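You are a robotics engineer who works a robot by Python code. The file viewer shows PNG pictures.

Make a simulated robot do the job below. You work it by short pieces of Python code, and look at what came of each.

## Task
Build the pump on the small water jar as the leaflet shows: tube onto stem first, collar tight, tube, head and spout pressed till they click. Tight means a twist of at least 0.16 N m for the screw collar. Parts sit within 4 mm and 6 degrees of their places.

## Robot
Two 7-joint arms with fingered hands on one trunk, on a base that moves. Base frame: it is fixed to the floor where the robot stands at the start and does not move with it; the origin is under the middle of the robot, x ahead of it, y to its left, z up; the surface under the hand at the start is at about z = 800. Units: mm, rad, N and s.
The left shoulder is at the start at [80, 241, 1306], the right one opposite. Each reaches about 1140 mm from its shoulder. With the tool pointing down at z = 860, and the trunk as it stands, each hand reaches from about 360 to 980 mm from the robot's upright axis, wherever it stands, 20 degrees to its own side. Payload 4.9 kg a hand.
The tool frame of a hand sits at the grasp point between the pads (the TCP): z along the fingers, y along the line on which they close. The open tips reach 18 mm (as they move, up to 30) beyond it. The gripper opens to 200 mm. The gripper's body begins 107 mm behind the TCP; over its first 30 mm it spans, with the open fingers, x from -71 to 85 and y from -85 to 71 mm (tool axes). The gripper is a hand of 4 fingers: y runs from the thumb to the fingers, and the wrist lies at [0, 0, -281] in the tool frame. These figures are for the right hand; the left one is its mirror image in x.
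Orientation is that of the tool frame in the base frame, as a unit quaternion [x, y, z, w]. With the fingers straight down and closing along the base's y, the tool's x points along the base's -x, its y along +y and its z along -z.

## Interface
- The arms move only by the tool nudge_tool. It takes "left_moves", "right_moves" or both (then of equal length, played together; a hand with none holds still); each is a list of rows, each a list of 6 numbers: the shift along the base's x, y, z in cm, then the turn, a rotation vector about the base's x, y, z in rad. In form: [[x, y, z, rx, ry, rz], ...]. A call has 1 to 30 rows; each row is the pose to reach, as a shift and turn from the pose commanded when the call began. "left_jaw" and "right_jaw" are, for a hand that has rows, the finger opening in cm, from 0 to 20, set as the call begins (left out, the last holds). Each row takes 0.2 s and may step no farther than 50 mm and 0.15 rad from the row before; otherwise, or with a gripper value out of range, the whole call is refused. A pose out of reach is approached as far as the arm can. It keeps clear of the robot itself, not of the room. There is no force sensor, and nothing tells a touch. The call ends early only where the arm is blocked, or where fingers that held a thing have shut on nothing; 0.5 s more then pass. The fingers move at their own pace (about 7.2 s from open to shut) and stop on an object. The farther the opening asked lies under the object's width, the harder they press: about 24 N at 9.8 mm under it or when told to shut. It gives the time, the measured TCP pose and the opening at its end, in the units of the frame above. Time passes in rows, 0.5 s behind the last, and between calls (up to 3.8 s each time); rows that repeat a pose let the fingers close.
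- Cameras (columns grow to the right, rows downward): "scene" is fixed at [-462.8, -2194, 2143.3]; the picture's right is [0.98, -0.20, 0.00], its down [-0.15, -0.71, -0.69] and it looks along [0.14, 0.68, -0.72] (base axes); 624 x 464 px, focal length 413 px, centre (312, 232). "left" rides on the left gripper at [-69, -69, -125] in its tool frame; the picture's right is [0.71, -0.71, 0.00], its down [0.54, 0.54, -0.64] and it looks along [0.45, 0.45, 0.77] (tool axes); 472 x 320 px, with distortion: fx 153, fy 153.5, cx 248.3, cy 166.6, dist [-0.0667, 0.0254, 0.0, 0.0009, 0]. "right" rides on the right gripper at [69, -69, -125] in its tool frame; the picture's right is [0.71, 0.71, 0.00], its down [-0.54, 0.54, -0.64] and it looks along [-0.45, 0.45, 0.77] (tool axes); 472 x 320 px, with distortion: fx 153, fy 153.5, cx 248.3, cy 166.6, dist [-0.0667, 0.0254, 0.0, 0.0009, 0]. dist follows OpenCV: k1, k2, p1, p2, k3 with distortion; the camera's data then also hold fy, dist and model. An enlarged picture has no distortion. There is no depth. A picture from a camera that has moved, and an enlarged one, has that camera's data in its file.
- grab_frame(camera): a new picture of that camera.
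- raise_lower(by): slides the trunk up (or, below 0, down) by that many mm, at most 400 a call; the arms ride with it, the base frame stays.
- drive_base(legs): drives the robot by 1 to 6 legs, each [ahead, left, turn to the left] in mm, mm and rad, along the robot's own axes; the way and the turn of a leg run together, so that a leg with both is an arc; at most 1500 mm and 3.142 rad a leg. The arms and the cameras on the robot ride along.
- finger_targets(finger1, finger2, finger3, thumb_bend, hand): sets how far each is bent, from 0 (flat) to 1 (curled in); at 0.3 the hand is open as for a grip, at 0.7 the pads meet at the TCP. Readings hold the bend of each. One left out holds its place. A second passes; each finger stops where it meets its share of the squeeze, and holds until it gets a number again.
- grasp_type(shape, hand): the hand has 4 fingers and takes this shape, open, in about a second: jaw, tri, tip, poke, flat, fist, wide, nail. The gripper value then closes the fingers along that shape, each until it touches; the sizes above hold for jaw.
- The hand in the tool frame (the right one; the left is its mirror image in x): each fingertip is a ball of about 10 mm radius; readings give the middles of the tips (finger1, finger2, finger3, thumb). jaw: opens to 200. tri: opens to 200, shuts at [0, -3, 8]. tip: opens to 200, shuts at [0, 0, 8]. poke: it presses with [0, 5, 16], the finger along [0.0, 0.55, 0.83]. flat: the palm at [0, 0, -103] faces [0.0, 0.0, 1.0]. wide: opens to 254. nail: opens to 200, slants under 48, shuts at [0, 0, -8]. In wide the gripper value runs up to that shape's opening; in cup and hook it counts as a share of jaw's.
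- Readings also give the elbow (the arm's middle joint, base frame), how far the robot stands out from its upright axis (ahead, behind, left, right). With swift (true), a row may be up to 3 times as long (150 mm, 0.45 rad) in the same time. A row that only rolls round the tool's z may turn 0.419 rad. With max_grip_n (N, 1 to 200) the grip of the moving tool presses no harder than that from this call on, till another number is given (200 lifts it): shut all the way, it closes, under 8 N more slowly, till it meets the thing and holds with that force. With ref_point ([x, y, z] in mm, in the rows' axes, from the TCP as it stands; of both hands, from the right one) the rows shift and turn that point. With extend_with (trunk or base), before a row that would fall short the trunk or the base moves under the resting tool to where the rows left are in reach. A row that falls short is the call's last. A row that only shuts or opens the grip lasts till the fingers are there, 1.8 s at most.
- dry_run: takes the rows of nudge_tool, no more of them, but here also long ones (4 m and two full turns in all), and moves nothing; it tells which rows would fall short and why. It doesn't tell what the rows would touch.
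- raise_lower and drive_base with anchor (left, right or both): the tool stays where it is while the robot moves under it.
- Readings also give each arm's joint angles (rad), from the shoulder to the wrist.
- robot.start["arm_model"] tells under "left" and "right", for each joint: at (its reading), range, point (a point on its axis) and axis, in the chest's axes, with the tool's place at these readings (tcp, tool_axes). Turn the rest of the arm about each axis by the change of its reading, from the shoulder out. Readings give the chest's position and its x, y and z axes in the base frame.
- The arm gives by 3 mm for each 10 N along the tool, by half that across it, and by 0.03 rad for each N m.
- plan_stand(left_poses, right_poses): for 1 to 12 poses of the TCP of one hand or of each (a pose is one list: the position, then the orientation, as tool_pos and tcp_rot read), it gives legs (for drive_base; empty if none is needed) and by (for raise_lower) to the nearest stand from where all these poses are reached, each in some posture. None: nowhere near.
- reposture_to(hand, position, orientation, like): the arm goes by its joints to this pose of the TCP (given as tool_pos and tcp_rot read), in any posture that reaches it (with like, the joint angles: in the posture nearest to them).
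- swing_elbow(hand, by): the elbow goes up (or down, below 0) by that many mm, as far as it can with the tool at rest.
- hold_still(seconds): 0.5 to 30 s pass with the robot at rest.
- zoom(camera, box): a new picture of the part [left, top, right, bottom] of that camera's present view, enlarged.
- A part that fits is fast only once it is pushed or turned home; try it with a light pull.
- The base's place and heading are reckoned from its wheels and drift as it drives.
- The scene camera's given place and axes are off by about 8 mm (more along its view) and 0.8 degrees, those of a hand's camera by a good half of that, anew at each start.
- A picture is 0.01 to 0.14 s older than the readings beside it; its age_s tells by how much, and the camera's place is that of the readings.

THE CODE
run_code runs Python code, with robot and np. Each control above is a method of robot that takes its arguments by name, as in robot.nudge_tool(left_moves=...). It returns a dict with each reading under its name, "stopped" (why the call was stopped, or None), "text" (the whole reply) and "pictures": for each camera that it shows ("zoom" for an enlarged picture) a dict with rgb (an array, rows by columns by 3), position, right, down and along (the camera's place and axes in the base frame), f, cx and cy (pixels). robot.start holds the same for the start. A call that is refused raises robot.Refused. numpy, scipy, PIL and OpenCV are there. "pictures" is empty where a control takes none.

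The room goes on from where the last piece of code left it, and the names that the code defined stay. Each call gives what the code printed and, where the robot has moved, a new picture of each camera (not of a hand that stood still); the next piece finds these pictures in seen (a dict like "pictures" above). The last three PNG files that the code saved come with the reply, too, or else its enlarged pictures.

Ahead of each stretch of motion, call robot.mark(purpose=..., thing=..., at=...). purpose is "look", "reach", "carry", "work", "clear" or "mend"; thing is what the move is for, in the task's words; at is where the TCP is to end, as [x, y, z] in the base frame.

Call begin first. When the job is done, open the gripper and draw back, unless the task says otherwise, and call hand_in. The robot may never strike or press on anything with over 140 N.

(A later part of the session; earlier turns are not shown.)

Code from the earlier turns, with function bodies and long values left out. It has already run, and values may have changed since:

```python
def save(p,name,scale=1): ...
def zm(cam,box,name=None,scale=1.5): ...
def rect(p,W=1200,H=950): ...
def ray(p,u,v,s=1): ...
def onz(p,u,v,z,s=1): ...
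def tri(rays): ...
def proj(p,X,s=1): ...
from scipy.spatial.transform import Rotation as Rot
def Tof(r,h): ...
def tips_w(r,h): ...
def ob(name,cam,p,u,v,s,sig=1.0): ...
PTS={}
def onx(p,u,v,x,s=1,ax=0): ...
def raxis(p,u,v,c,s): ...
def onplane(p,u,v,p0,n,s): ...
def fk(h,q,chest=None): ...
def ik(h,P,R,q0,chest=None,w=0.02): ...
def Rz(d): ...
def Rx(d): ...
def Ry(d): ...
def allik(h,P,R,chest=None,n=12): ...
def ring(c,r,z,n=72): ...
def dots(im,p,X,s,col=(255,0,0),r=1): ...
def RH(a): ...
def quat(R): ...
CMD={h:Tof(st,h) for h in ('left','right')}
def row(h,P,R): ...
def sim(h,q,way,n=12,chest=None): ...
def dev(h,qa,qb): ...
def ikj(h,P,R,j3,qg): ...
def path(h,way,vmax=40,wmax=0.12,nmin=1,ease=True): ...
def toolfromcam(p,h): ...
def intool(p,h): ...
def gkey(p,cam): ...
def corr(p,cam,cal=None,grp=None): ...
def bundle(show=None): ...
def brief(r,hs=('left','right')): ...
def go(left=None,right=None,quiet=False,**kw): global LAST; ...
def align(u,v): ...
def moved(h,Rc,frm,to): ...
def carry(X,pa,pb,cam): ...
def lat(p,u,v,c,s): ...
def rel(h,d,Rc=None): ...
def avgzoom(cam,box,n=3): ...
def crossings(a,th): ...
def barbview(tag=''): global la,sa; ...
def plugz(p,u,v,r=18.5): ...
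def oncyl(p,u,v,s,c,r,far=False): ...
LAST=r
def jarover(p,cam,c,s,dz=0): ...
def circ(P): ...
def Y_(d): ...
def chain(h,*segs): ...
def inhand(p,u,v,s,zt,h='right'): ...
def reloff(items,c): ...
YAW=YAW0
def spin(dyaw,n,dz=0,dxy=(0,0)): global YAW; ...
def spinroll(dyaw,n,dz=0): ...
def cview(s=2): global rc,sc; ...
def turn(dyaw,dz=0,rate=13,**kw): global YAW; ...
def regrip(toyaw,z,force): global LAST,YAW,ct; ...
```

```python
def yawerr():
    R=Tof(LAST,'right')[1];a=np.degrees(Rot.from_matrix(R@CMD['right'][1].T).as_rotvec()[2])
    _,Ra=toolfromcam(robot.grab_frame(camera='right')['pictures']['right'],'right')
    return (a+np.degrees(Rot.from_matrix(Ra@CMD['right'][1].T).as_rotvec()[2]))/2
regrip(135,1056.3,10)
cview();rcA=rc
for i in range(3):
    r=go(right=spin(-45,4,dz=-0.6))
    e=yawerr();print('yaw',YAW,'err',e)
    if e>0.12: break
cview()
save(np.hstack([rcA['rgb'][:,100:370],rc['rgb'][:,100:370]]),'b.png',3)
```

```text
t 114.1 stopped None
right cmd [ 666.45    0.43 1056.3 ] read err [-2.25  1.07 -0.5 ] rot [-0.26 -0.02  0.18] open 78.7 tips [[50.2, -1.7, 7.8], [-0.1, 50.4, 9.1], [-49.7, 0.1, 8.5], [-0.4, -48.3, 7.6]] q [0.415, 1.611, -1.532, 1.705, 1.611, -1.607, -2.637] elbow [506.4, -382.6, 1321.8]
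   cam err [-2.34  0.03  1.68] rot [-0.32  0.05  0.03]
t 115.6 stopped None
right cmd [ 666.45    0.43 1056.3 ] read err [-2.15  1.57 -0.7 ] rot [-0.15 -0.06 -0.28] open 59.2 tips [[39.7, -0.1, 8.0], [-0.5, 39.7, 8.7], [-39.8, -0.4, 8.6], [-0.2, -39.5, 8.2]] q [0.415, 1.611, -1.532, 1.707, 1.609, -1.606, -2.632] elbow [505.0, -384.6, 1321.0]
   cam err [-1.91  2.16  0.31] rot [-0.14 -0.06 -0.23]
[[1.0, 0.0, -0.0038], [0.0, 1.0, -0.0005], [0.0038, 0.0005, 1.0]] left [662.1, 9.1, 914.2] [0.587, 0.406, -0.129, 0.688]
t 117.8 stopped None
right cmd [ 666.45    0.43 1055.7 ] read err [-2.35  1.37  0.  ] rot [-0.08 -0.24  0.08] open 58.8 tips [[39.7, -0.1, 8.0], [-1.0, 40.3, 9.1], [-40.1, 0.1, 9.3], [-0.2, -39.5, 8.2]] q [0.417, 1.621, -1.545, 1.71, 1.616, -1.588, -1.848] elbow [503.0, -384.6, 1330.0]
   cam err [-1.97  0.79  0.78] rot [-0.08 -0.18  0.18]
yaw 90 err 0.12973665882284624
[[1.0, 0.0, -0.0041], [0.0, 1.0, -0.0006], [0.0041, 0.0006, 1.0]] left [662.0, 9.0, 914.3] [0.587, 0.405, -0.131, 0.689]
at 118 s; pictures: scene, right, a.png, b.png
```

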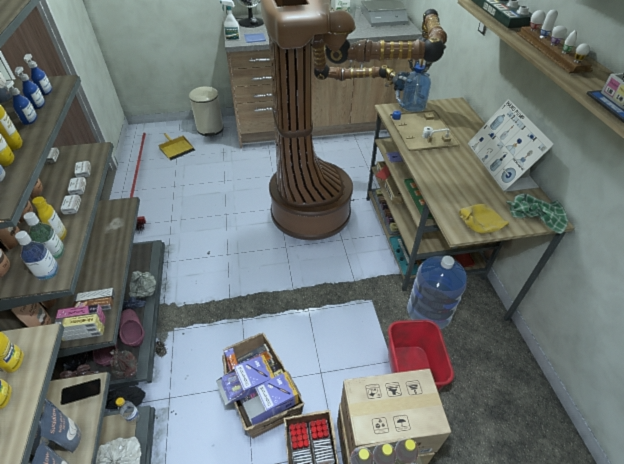

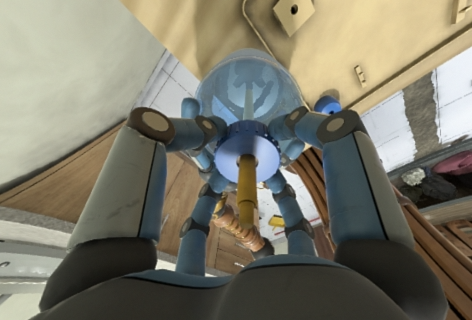

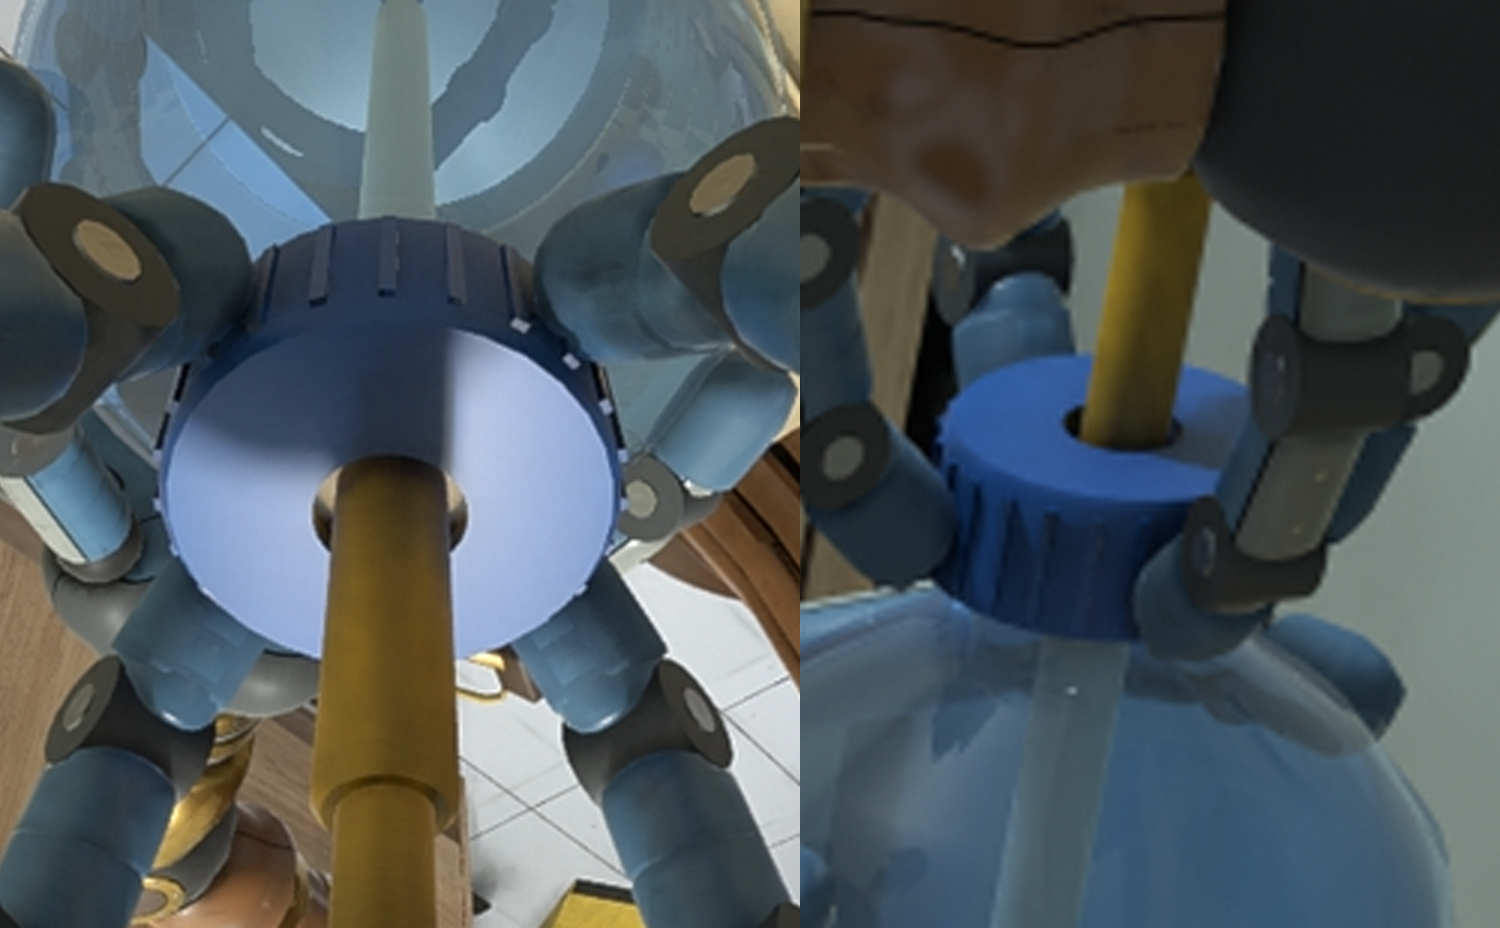

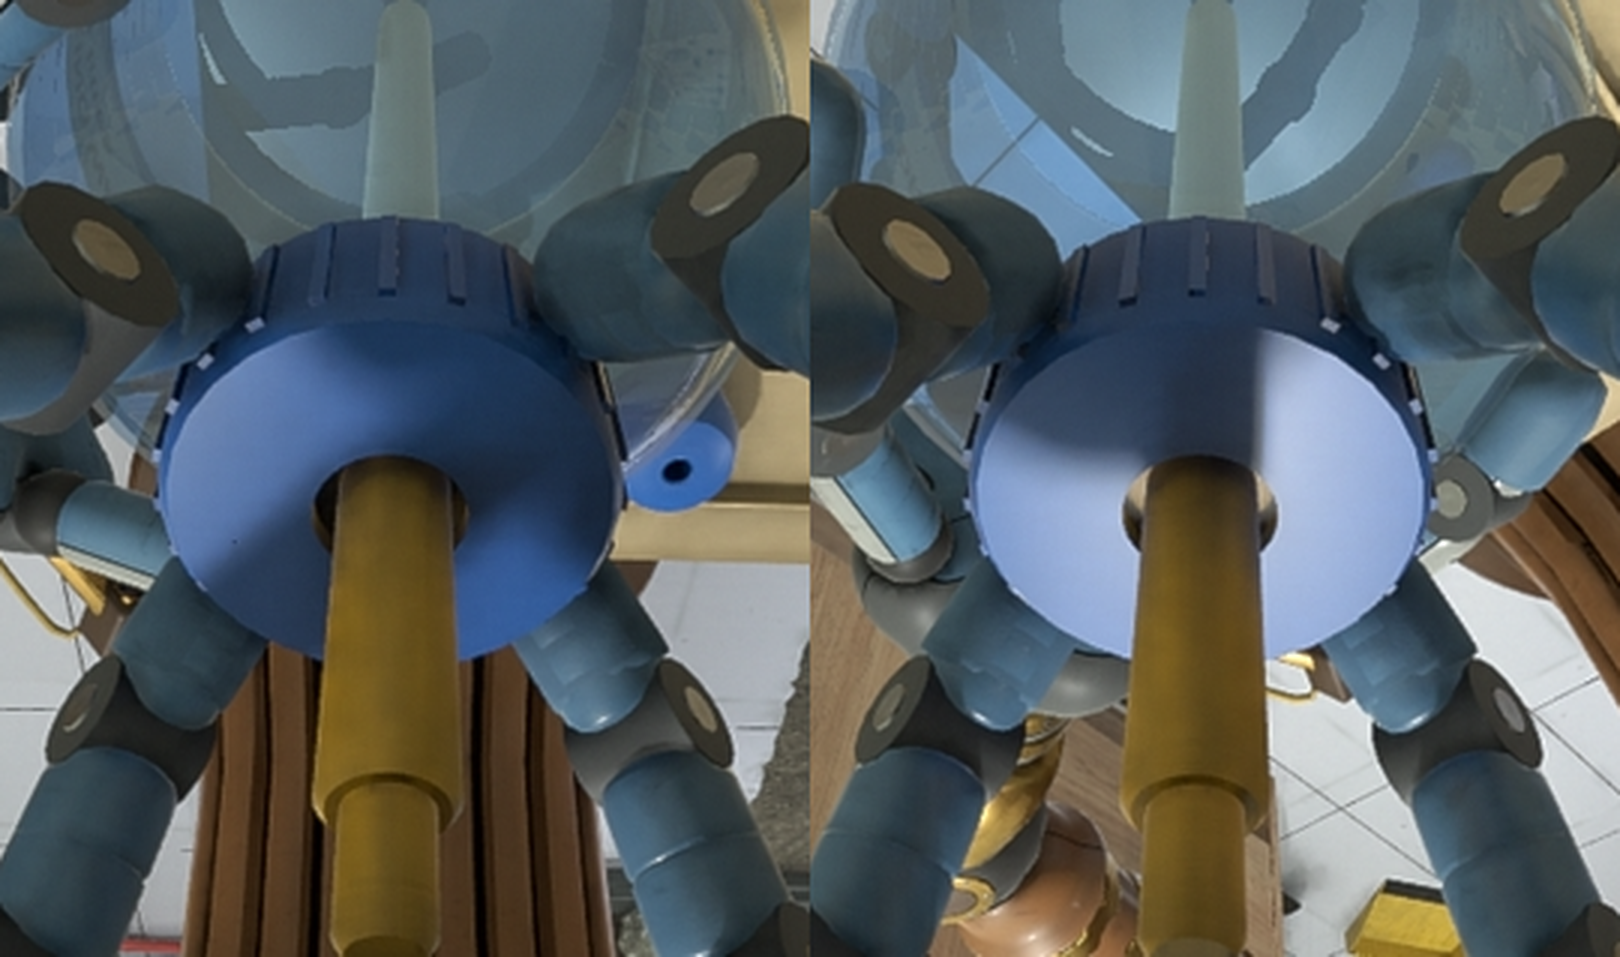

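```python
rcA=rc
r=go(right=spin(-37,4,dz=-0.3));print(YAW,yawerr())
cview()
save(np.hstack([rcA['rgb'][:,100:370],rc['rgb'][:,100:370]]),'b.png',3)
```

```text
t 119.1 stopped None
right cmd [ 666.45    0.43 1055.4 ] read err [-2.75  1.57 -0.6 ] rot [-0.   -0.26 -0.13] open 58.7 tips [[39.7, -0.1, 8.0], [-1.0, 40.3, 9.1], [-40.0, -0.4, 8.1], [-0.2, -39.5, 8.2]] q [0.421, 1.628, -1.555, 1.714, 1.623, -1.574, -1.203] elbow [503.8, -383.3, 1333.0]
   cam err [-2.32  0.19 -0.08] rot [-0.01 -0.24 -0.05]
53 -0.08623606032312138
[[1.0, 0.0, -0.004], [0.0, 1.0, -0.0005], [0.004, 0.0005, 1.0]] left [661.7, 8.5, 914.3] [0.588, 0.405, -0.13, 0.688]
at 119 s; pictures: scene, right, a.png, b.png
```

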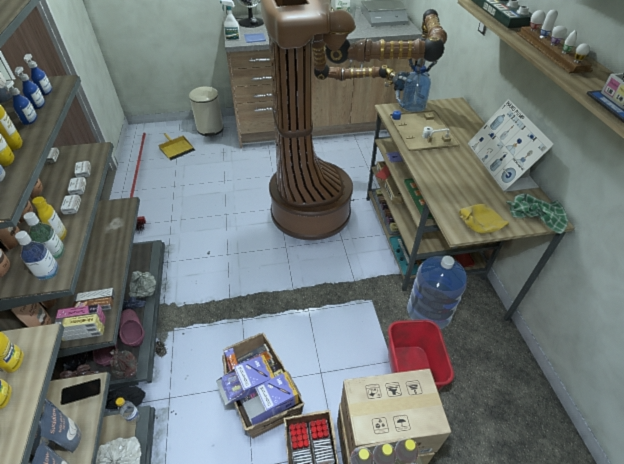

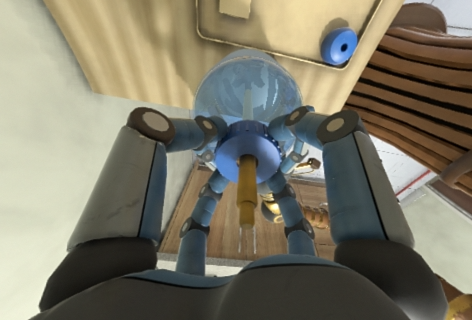

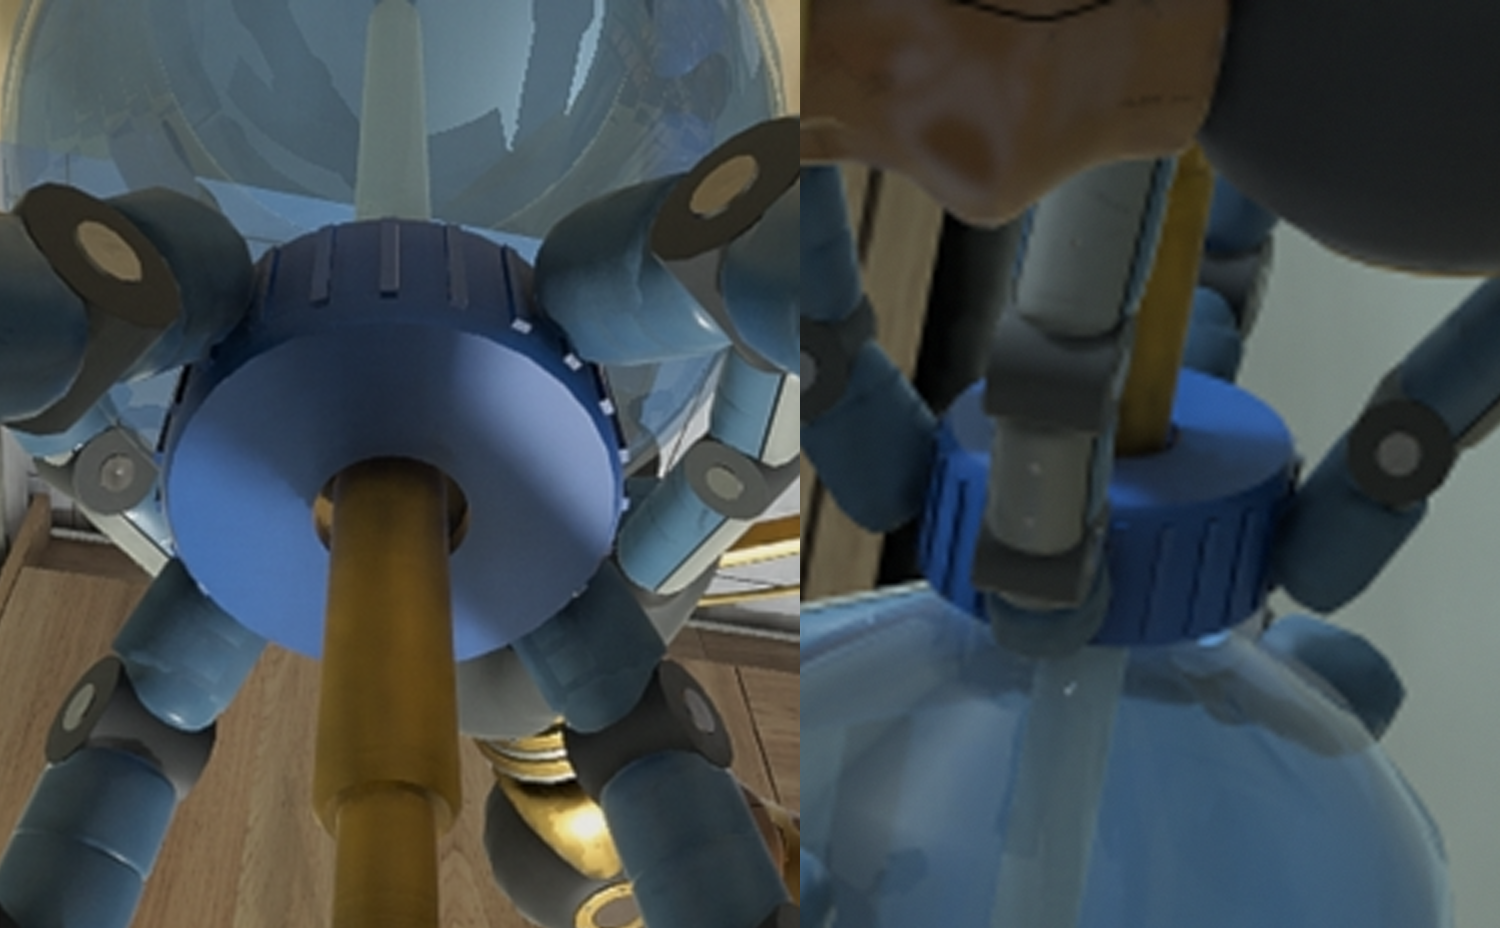

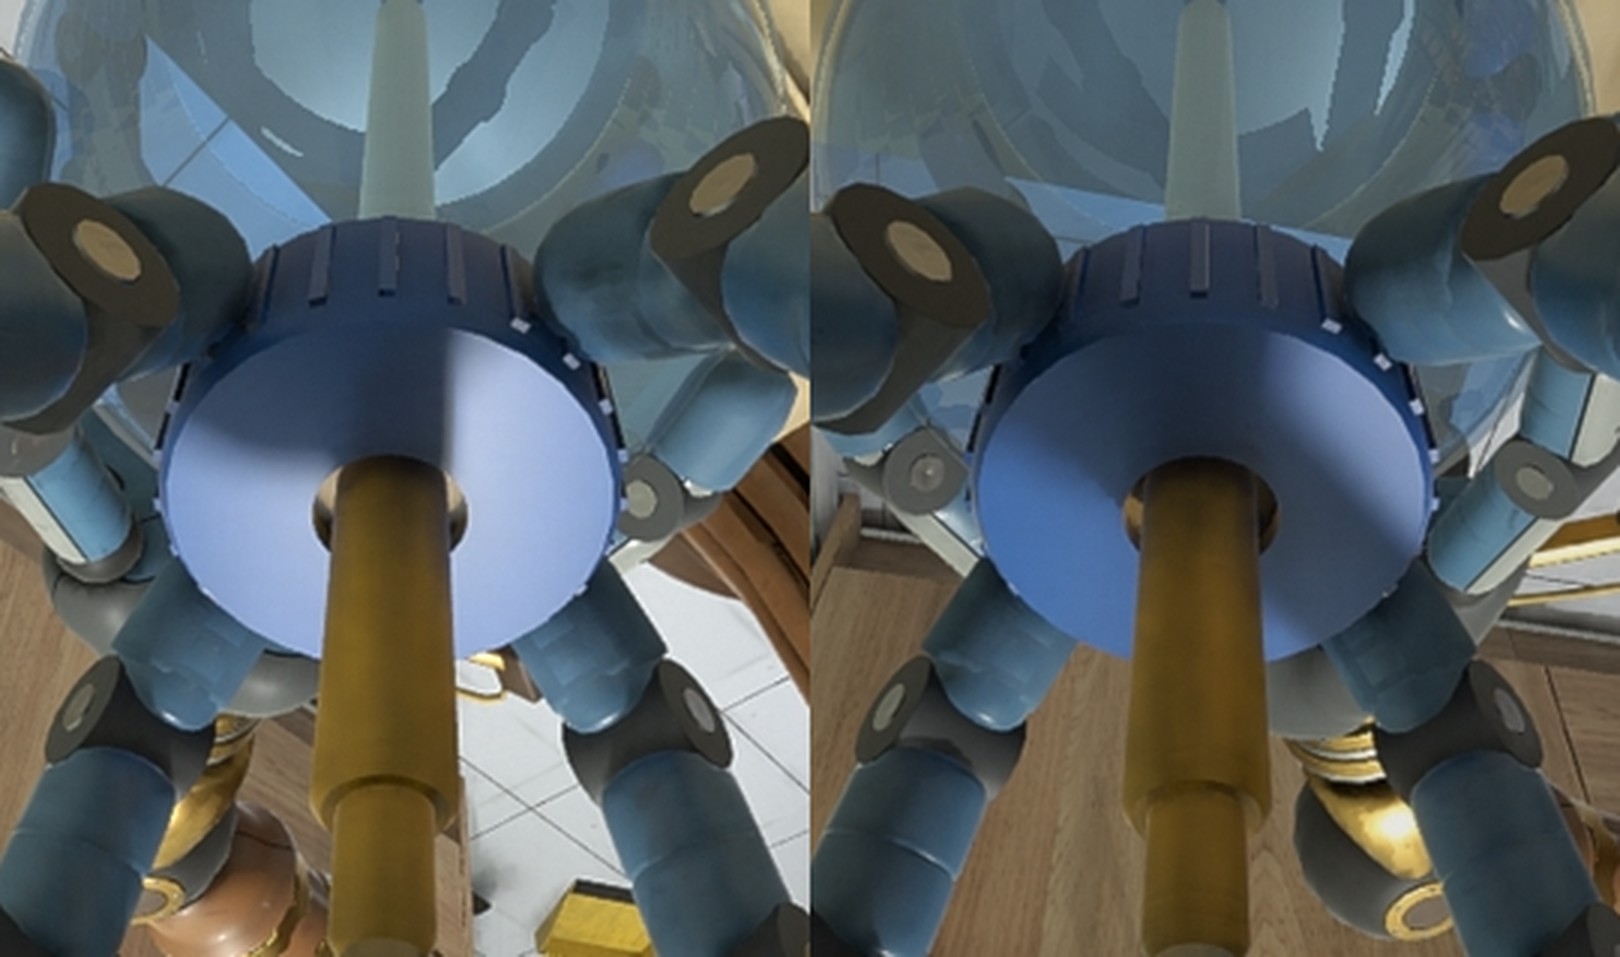

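```python
def tang():
    T=np.array(LAST['right_fingertips']);return (T[0,1]-T[1,0]-T[2,1]+T[3,0])/4
rcA=rc
for i in range(4):
    r=go(right=spin(-52,5,dz=-0.6),quiet=True)
    e=yawerr();print('yaw',YAW,'err',round(e,2),'tang',round(tang(),2),'z',LAST['right_tool_pos'][2]-CMD['right'][0][2])
    if e>0.28 or abs(tang())>0.8: break
brief(r);cview()
save(np.hstack([rcA['rgb'][:,100:370],rc['rgb'][:,100:370]]),'b.png',3)
```

```text
yaw 1 err 0.07 tang -0.4 z -0.5000000000002274
yaw -51 err 1.95 tang -4.05 z 0.5999999999996817
t 122.1 stopped None
left cmd [663.7   8.7 912. ] read err [-2.  -0.5  3. ] rot [ 0.5   0.69 -1.56] open 198.5 tips [[-106.2, 0.6, 8.9], [0.6, 104.1, 9.8], [114.9, 6.3, 3.9], [0.2, -118.9, 0.9]] q [1.344, 0.429, -1.658, 1.773, 1.84, -0.801, -0.562] elbow [160.9, 410.2, 896.2]
   cam err [-3.13 -0.23  3.05] rot [ 0.52  0.85 -1.5 ]
right cmd [ 666.45    0.43 1054.2 ] read err [-2.45  1.07  0.6 ] rot [-0.46 -0.16  1.97] open 57.3 tips [[40.3, -5.8, 8.2], [6.6, 38.1, 7.9], [-38.1, 3.8, 8.5], [0.0, -38.6, 8.2]] q [0.417, 1.662, -1.587, 1.709, 1.651, -1.546, 0.576] elbow [504.5, -385.2, 1346.7]
   cam err [-2.06 -0.33  1.72] rot [-0.32 -0.16  1.94]
[[1.0, 0.0, -0.004], [0.0, 1.0, -0.0006], [0.004, 0.0006, 1.0]] left [661.7, 8.2, 915.0] [0.59, 0.397, -0.14, 0.688]
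at 122 s; pictures: scene, right, a.png, b.png
```

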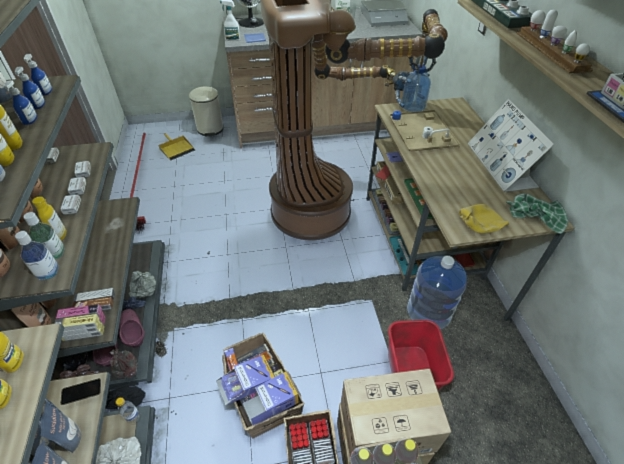

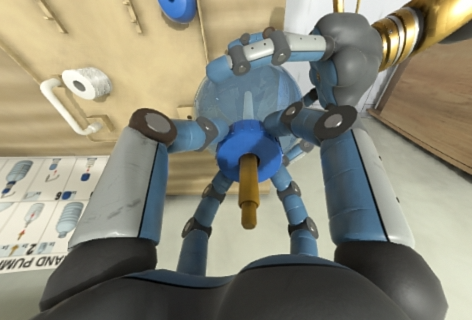

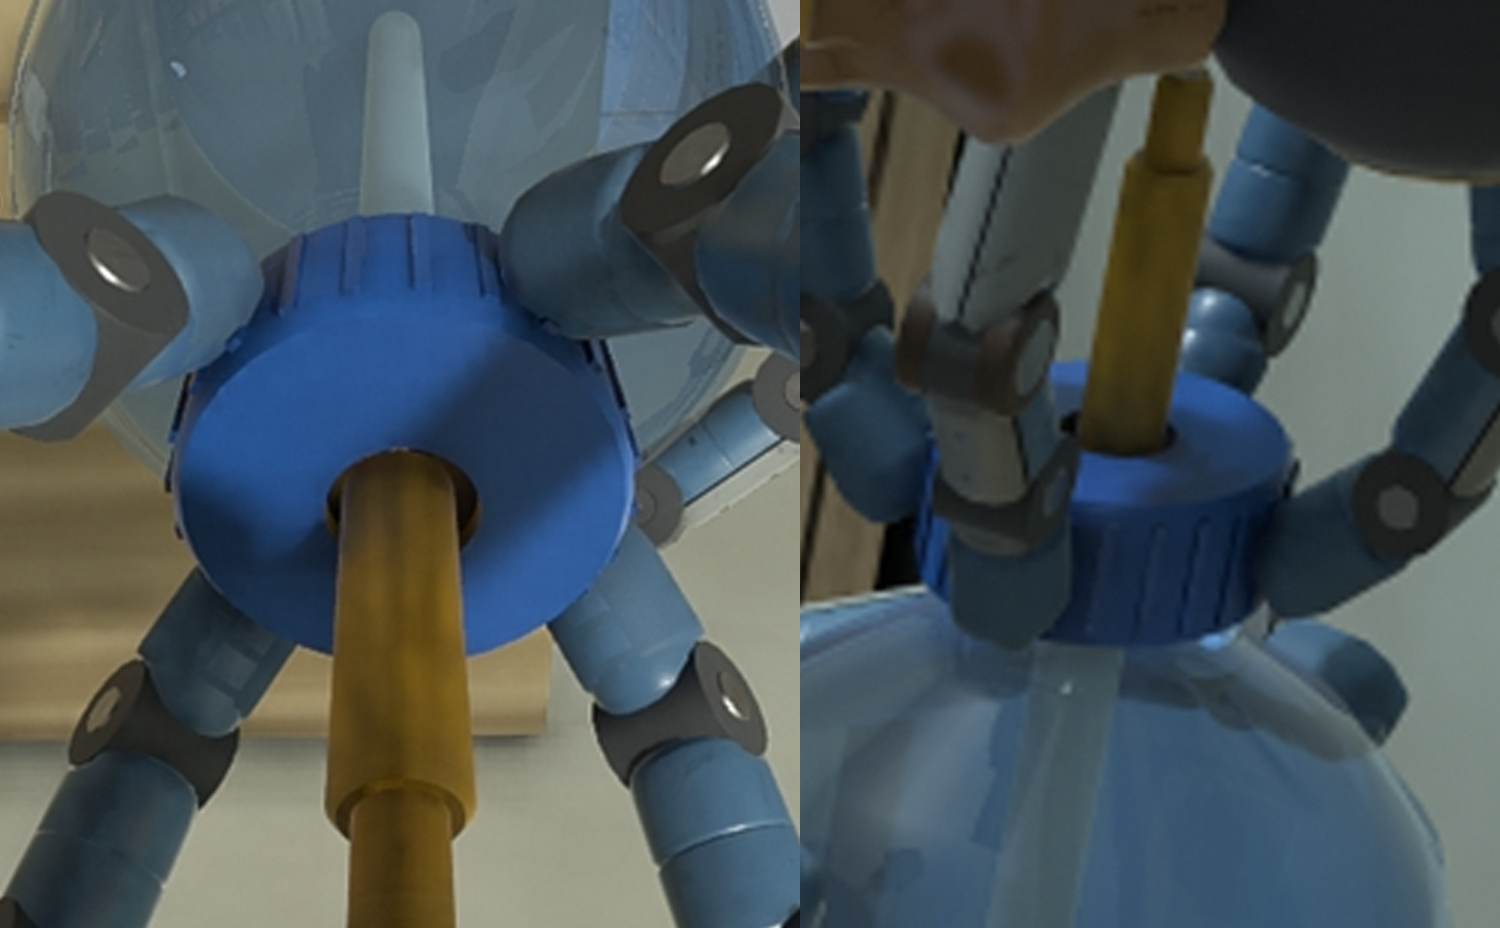

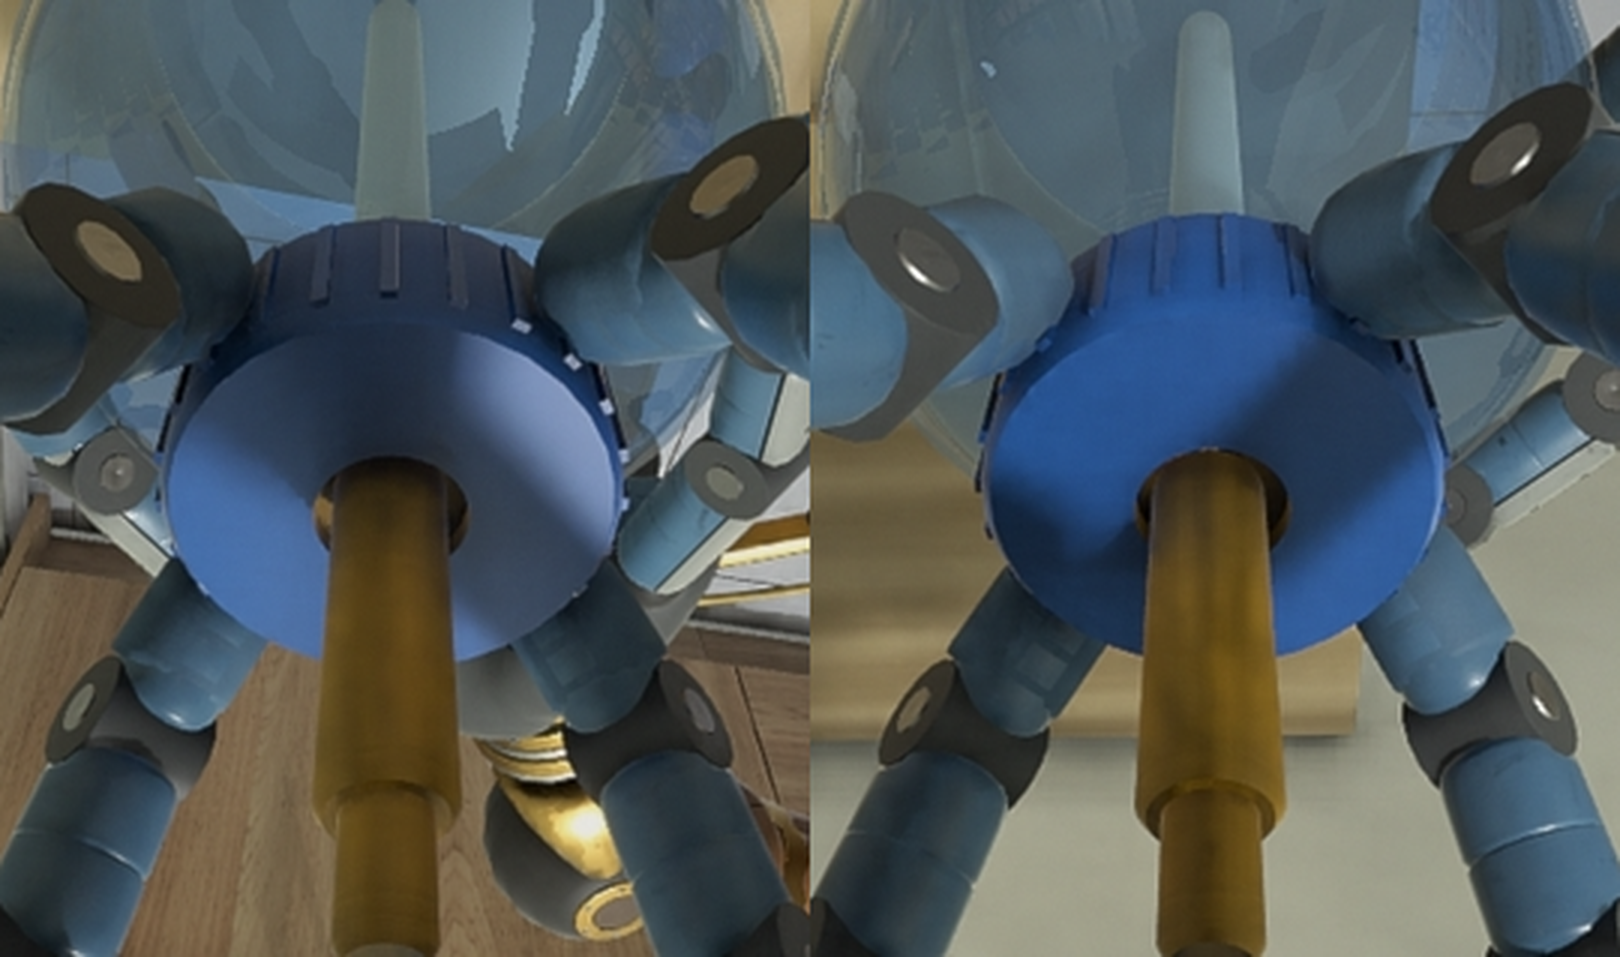

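```python
robot.mark(purpose='clear',thing='screw collar',at=[666,0,1165])
r=robot.grasp_type(shape='tip',hand='right');LAST=r;brief(r)
go(right=path('right',[([666,0,1168],Y_(-62))],vmax=34),right_jaw=7,quiet=True)
r40=zm('right',[200,85,296,165],'a.png',3)
s30=zm('scene',[405,52,437,76],'b.png',1.5)
l35=zm('left',[0,110,160,220])
BL=PTS['bellows'].copy()
robot.mark(purpose='reach',thing='bellows',at=[618,-335,849])
r=go(right=path('right',[([645,-200,1165],Y_(-78)),([625,-305,1040],Y_(-87)),(np.r_[BL[:2],915]+[2,-0.3,0],Y_(-90))],vmax=36))
YAW=-90
r41=zm('right',[190,85,310,205],'c.png',3)
print(proj(corr(r41,'right'),BL,3))
```

```text
t 123.0 stopped None
left cmd [663.7   8.7 912. ] read err [-1.4  0.3  3.1] rot [ 0.79  0.63 -0.27] open 198.5 tips [[-105.0, 0.8, 9.2], [0.6, 104.1, 9.8], [114.9, 6.3, 3.9], [0.2, -118.9, 0.9]] q [1.367, 0.424, -1.681, 1.787, 1.819, -0.777, -0.55] elbow [157.8, 410.2, 895.9]
   cam err [-0.9   0.8   3.11] rot [ 0.79  0.72 -0.13]
right cmd [ 666.45    0.43 1054.2 ] read err [-2.75 -1.03  2.2 ] rot [-0.31 -0.11  0.18] open 189.7 tips [[135.5, -0.3, -4.2], [-0.4, 105.1, 10.1], [-141.5, 0.9, -8.8], [0.8, -106.9, 8.3]] q [0.417, 1.663, -1.587, 1.707, 1.653, -1.546, 0.604] elbow [503.1, -383.4, 1348.1]
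   cam err [-2.86 -0.22  2.02] rot [-0.26 -0.1   0.16]
t 130.0 stopped None
right cmd [ 617.65 -335.32  915.  ] read err [-2.65  1.42  0.2 ] rot [ 0.16  0.32 -0.16] open 68.9 tips [[147.0, 0.1, -14.3], [-0.3, 43.6, 8.1], [-144.6, 0.3, -11.2], [0.5, -44.7, 7.3]] q [1.094, 1.513, -1.773, 1.953, 1.442, -1.405, 0.878] elbow [317.5, -616.7, 1271.7]
   cam err [-2.59  3.58  1.42] rot [ 0.11  0.21 -0.16]
[683.12 385.19]
at 130 s; pictures: scene, right, a.png, b.png, c.png
```

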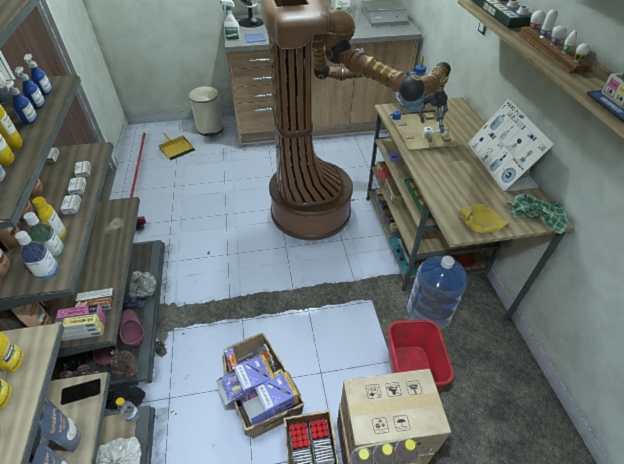

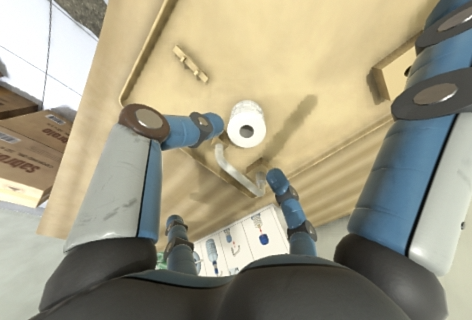

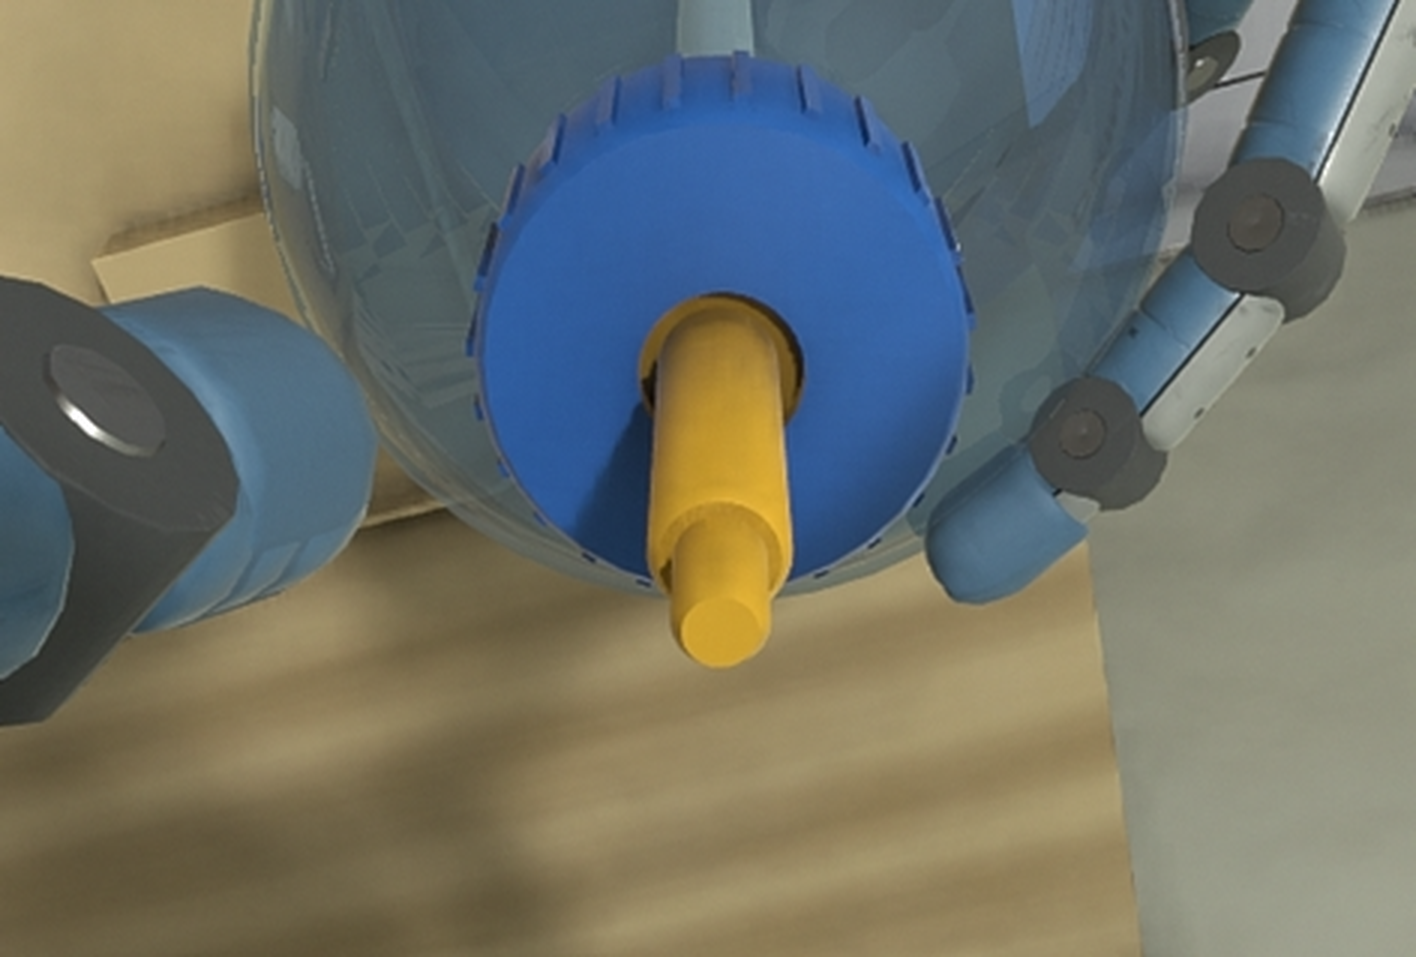

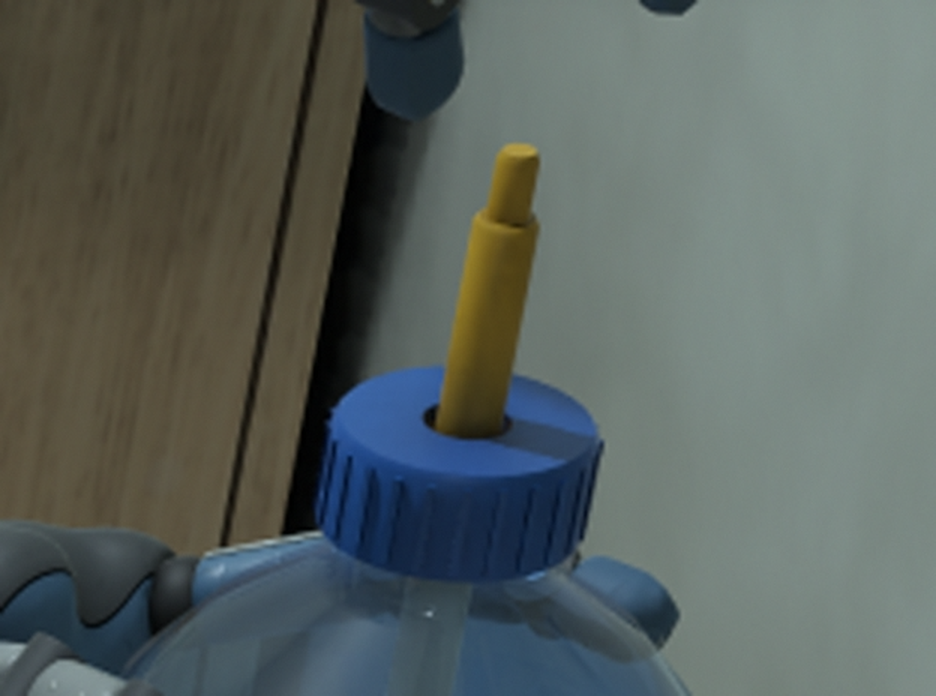

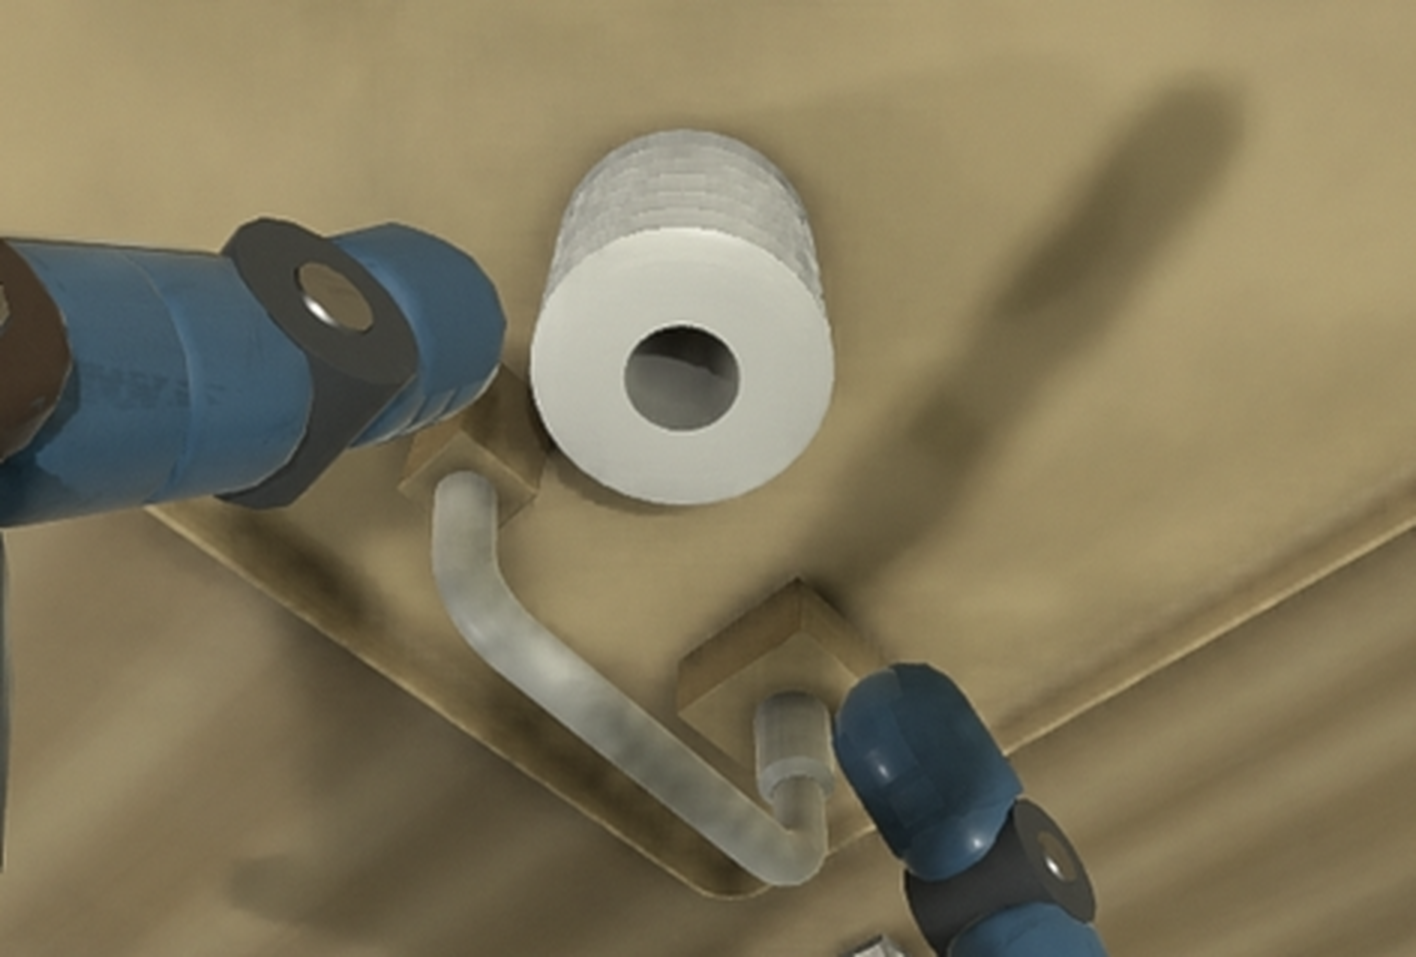

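```python
ob('bellows','right',r41,682,379,3,.5);ob('spb_b','right',r41,679,667,3,1);ob('spb_t','right',r41,677,712,3,1);ob('nz','right',r41,463,430,3,1)
for n,cam,p,u,v,s,sg in [('S6top','right',r40,721,632,3,.5),('S6top','scene',s30,520,151,1.5,.8),('C6','right',r40,721,368,3,.6),('C6','scene',s30,468,421,1.5,.7)]: ob(n,cam,p,u,v,s,sg)
bundle(show=['bellows','S6top','C6','nz','spb_t'])
hz=toolfromcam(r41,'right')[0][2]
bt=inhand(r41,682,379,3,915.7-PTS['bellows'][2]);d=Y_(-90)@bt;print(bt,d)
print('radius',np.linalg.norm(inhand(r41,531,365,3,bt[2])-inhand(r41,834,365,3,bt[2]))/2,np.linalg.norm(inhand(r41,624,378,3,bt[2])-inhand(r41,740,378,3,bt[2]))/2)
tgt=CMD['right'][0]+[d[0],d[1],0];tgt[2]=846
go(right=path('right',[(tgt,Y_(-90))],vmax=22),quiet=True)
r42=zm('right',[190,100,310,220],'a.png',2)
r=go(right=[CMD['right']]*2,right_jaw=2,max_grip_n=12)
r43=zm('right',[190,100,310,220],'b.png',3)
save(l35,'c.png',2)
```

```text
C6 [ 664.51    1.18 1059.29] [0.62 0.87 0.72]
S6top [ 664.98    1.1  1126.03] [0.64 0.81 0.72]
bellows [ 615.48 -334.72  854.68] [0.43 0.41 0.54]
nz [ 599.66 -377.65  837.94] [0.93 0.91 1.41]
spb_t [ 688.   -409.7   824.65] [0.61 0.6  0.75]
scene [  3.66  -2.12 -10.39] [-0.35  0.23  0.05]
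right [0.63 0.62 5.93] [-0.45 -0.03 -0.38]
left [-0.86 -2.36  3.71] [ 0.36 -0.04  0.07]
rms 0.5255818088050775 pose max 1.3 []
[-2.55 -0.17 61.02] [ -0.17  -2.55 -61.02]
radius 25.113780850733203 9.689040621892305
t 133.2 stopped None
right cmd [ 617.48 -337.87  846.  ] read err [-2.38  0.67  0.2 ] rot [ 0.16  0.32 -0.16] open 42.8 tips [[128.4, 0.8, -0.9], [-1.2, 33.2, 8.6], [-128.6, 0.3, 0.3], [-0.7, -30.3, 7.8]] q [1.084, 1.435, -1.864, 1.897, 1.344, -1.34, 0.862] elbow [319.6, -614.7, 1234.3]
   cam err [-2.26  1.97  0.47] rot [ 0.15  0.21 -0.1 ]
at 133 s; pictures: scene, right, a.png, b.png, c.png
```

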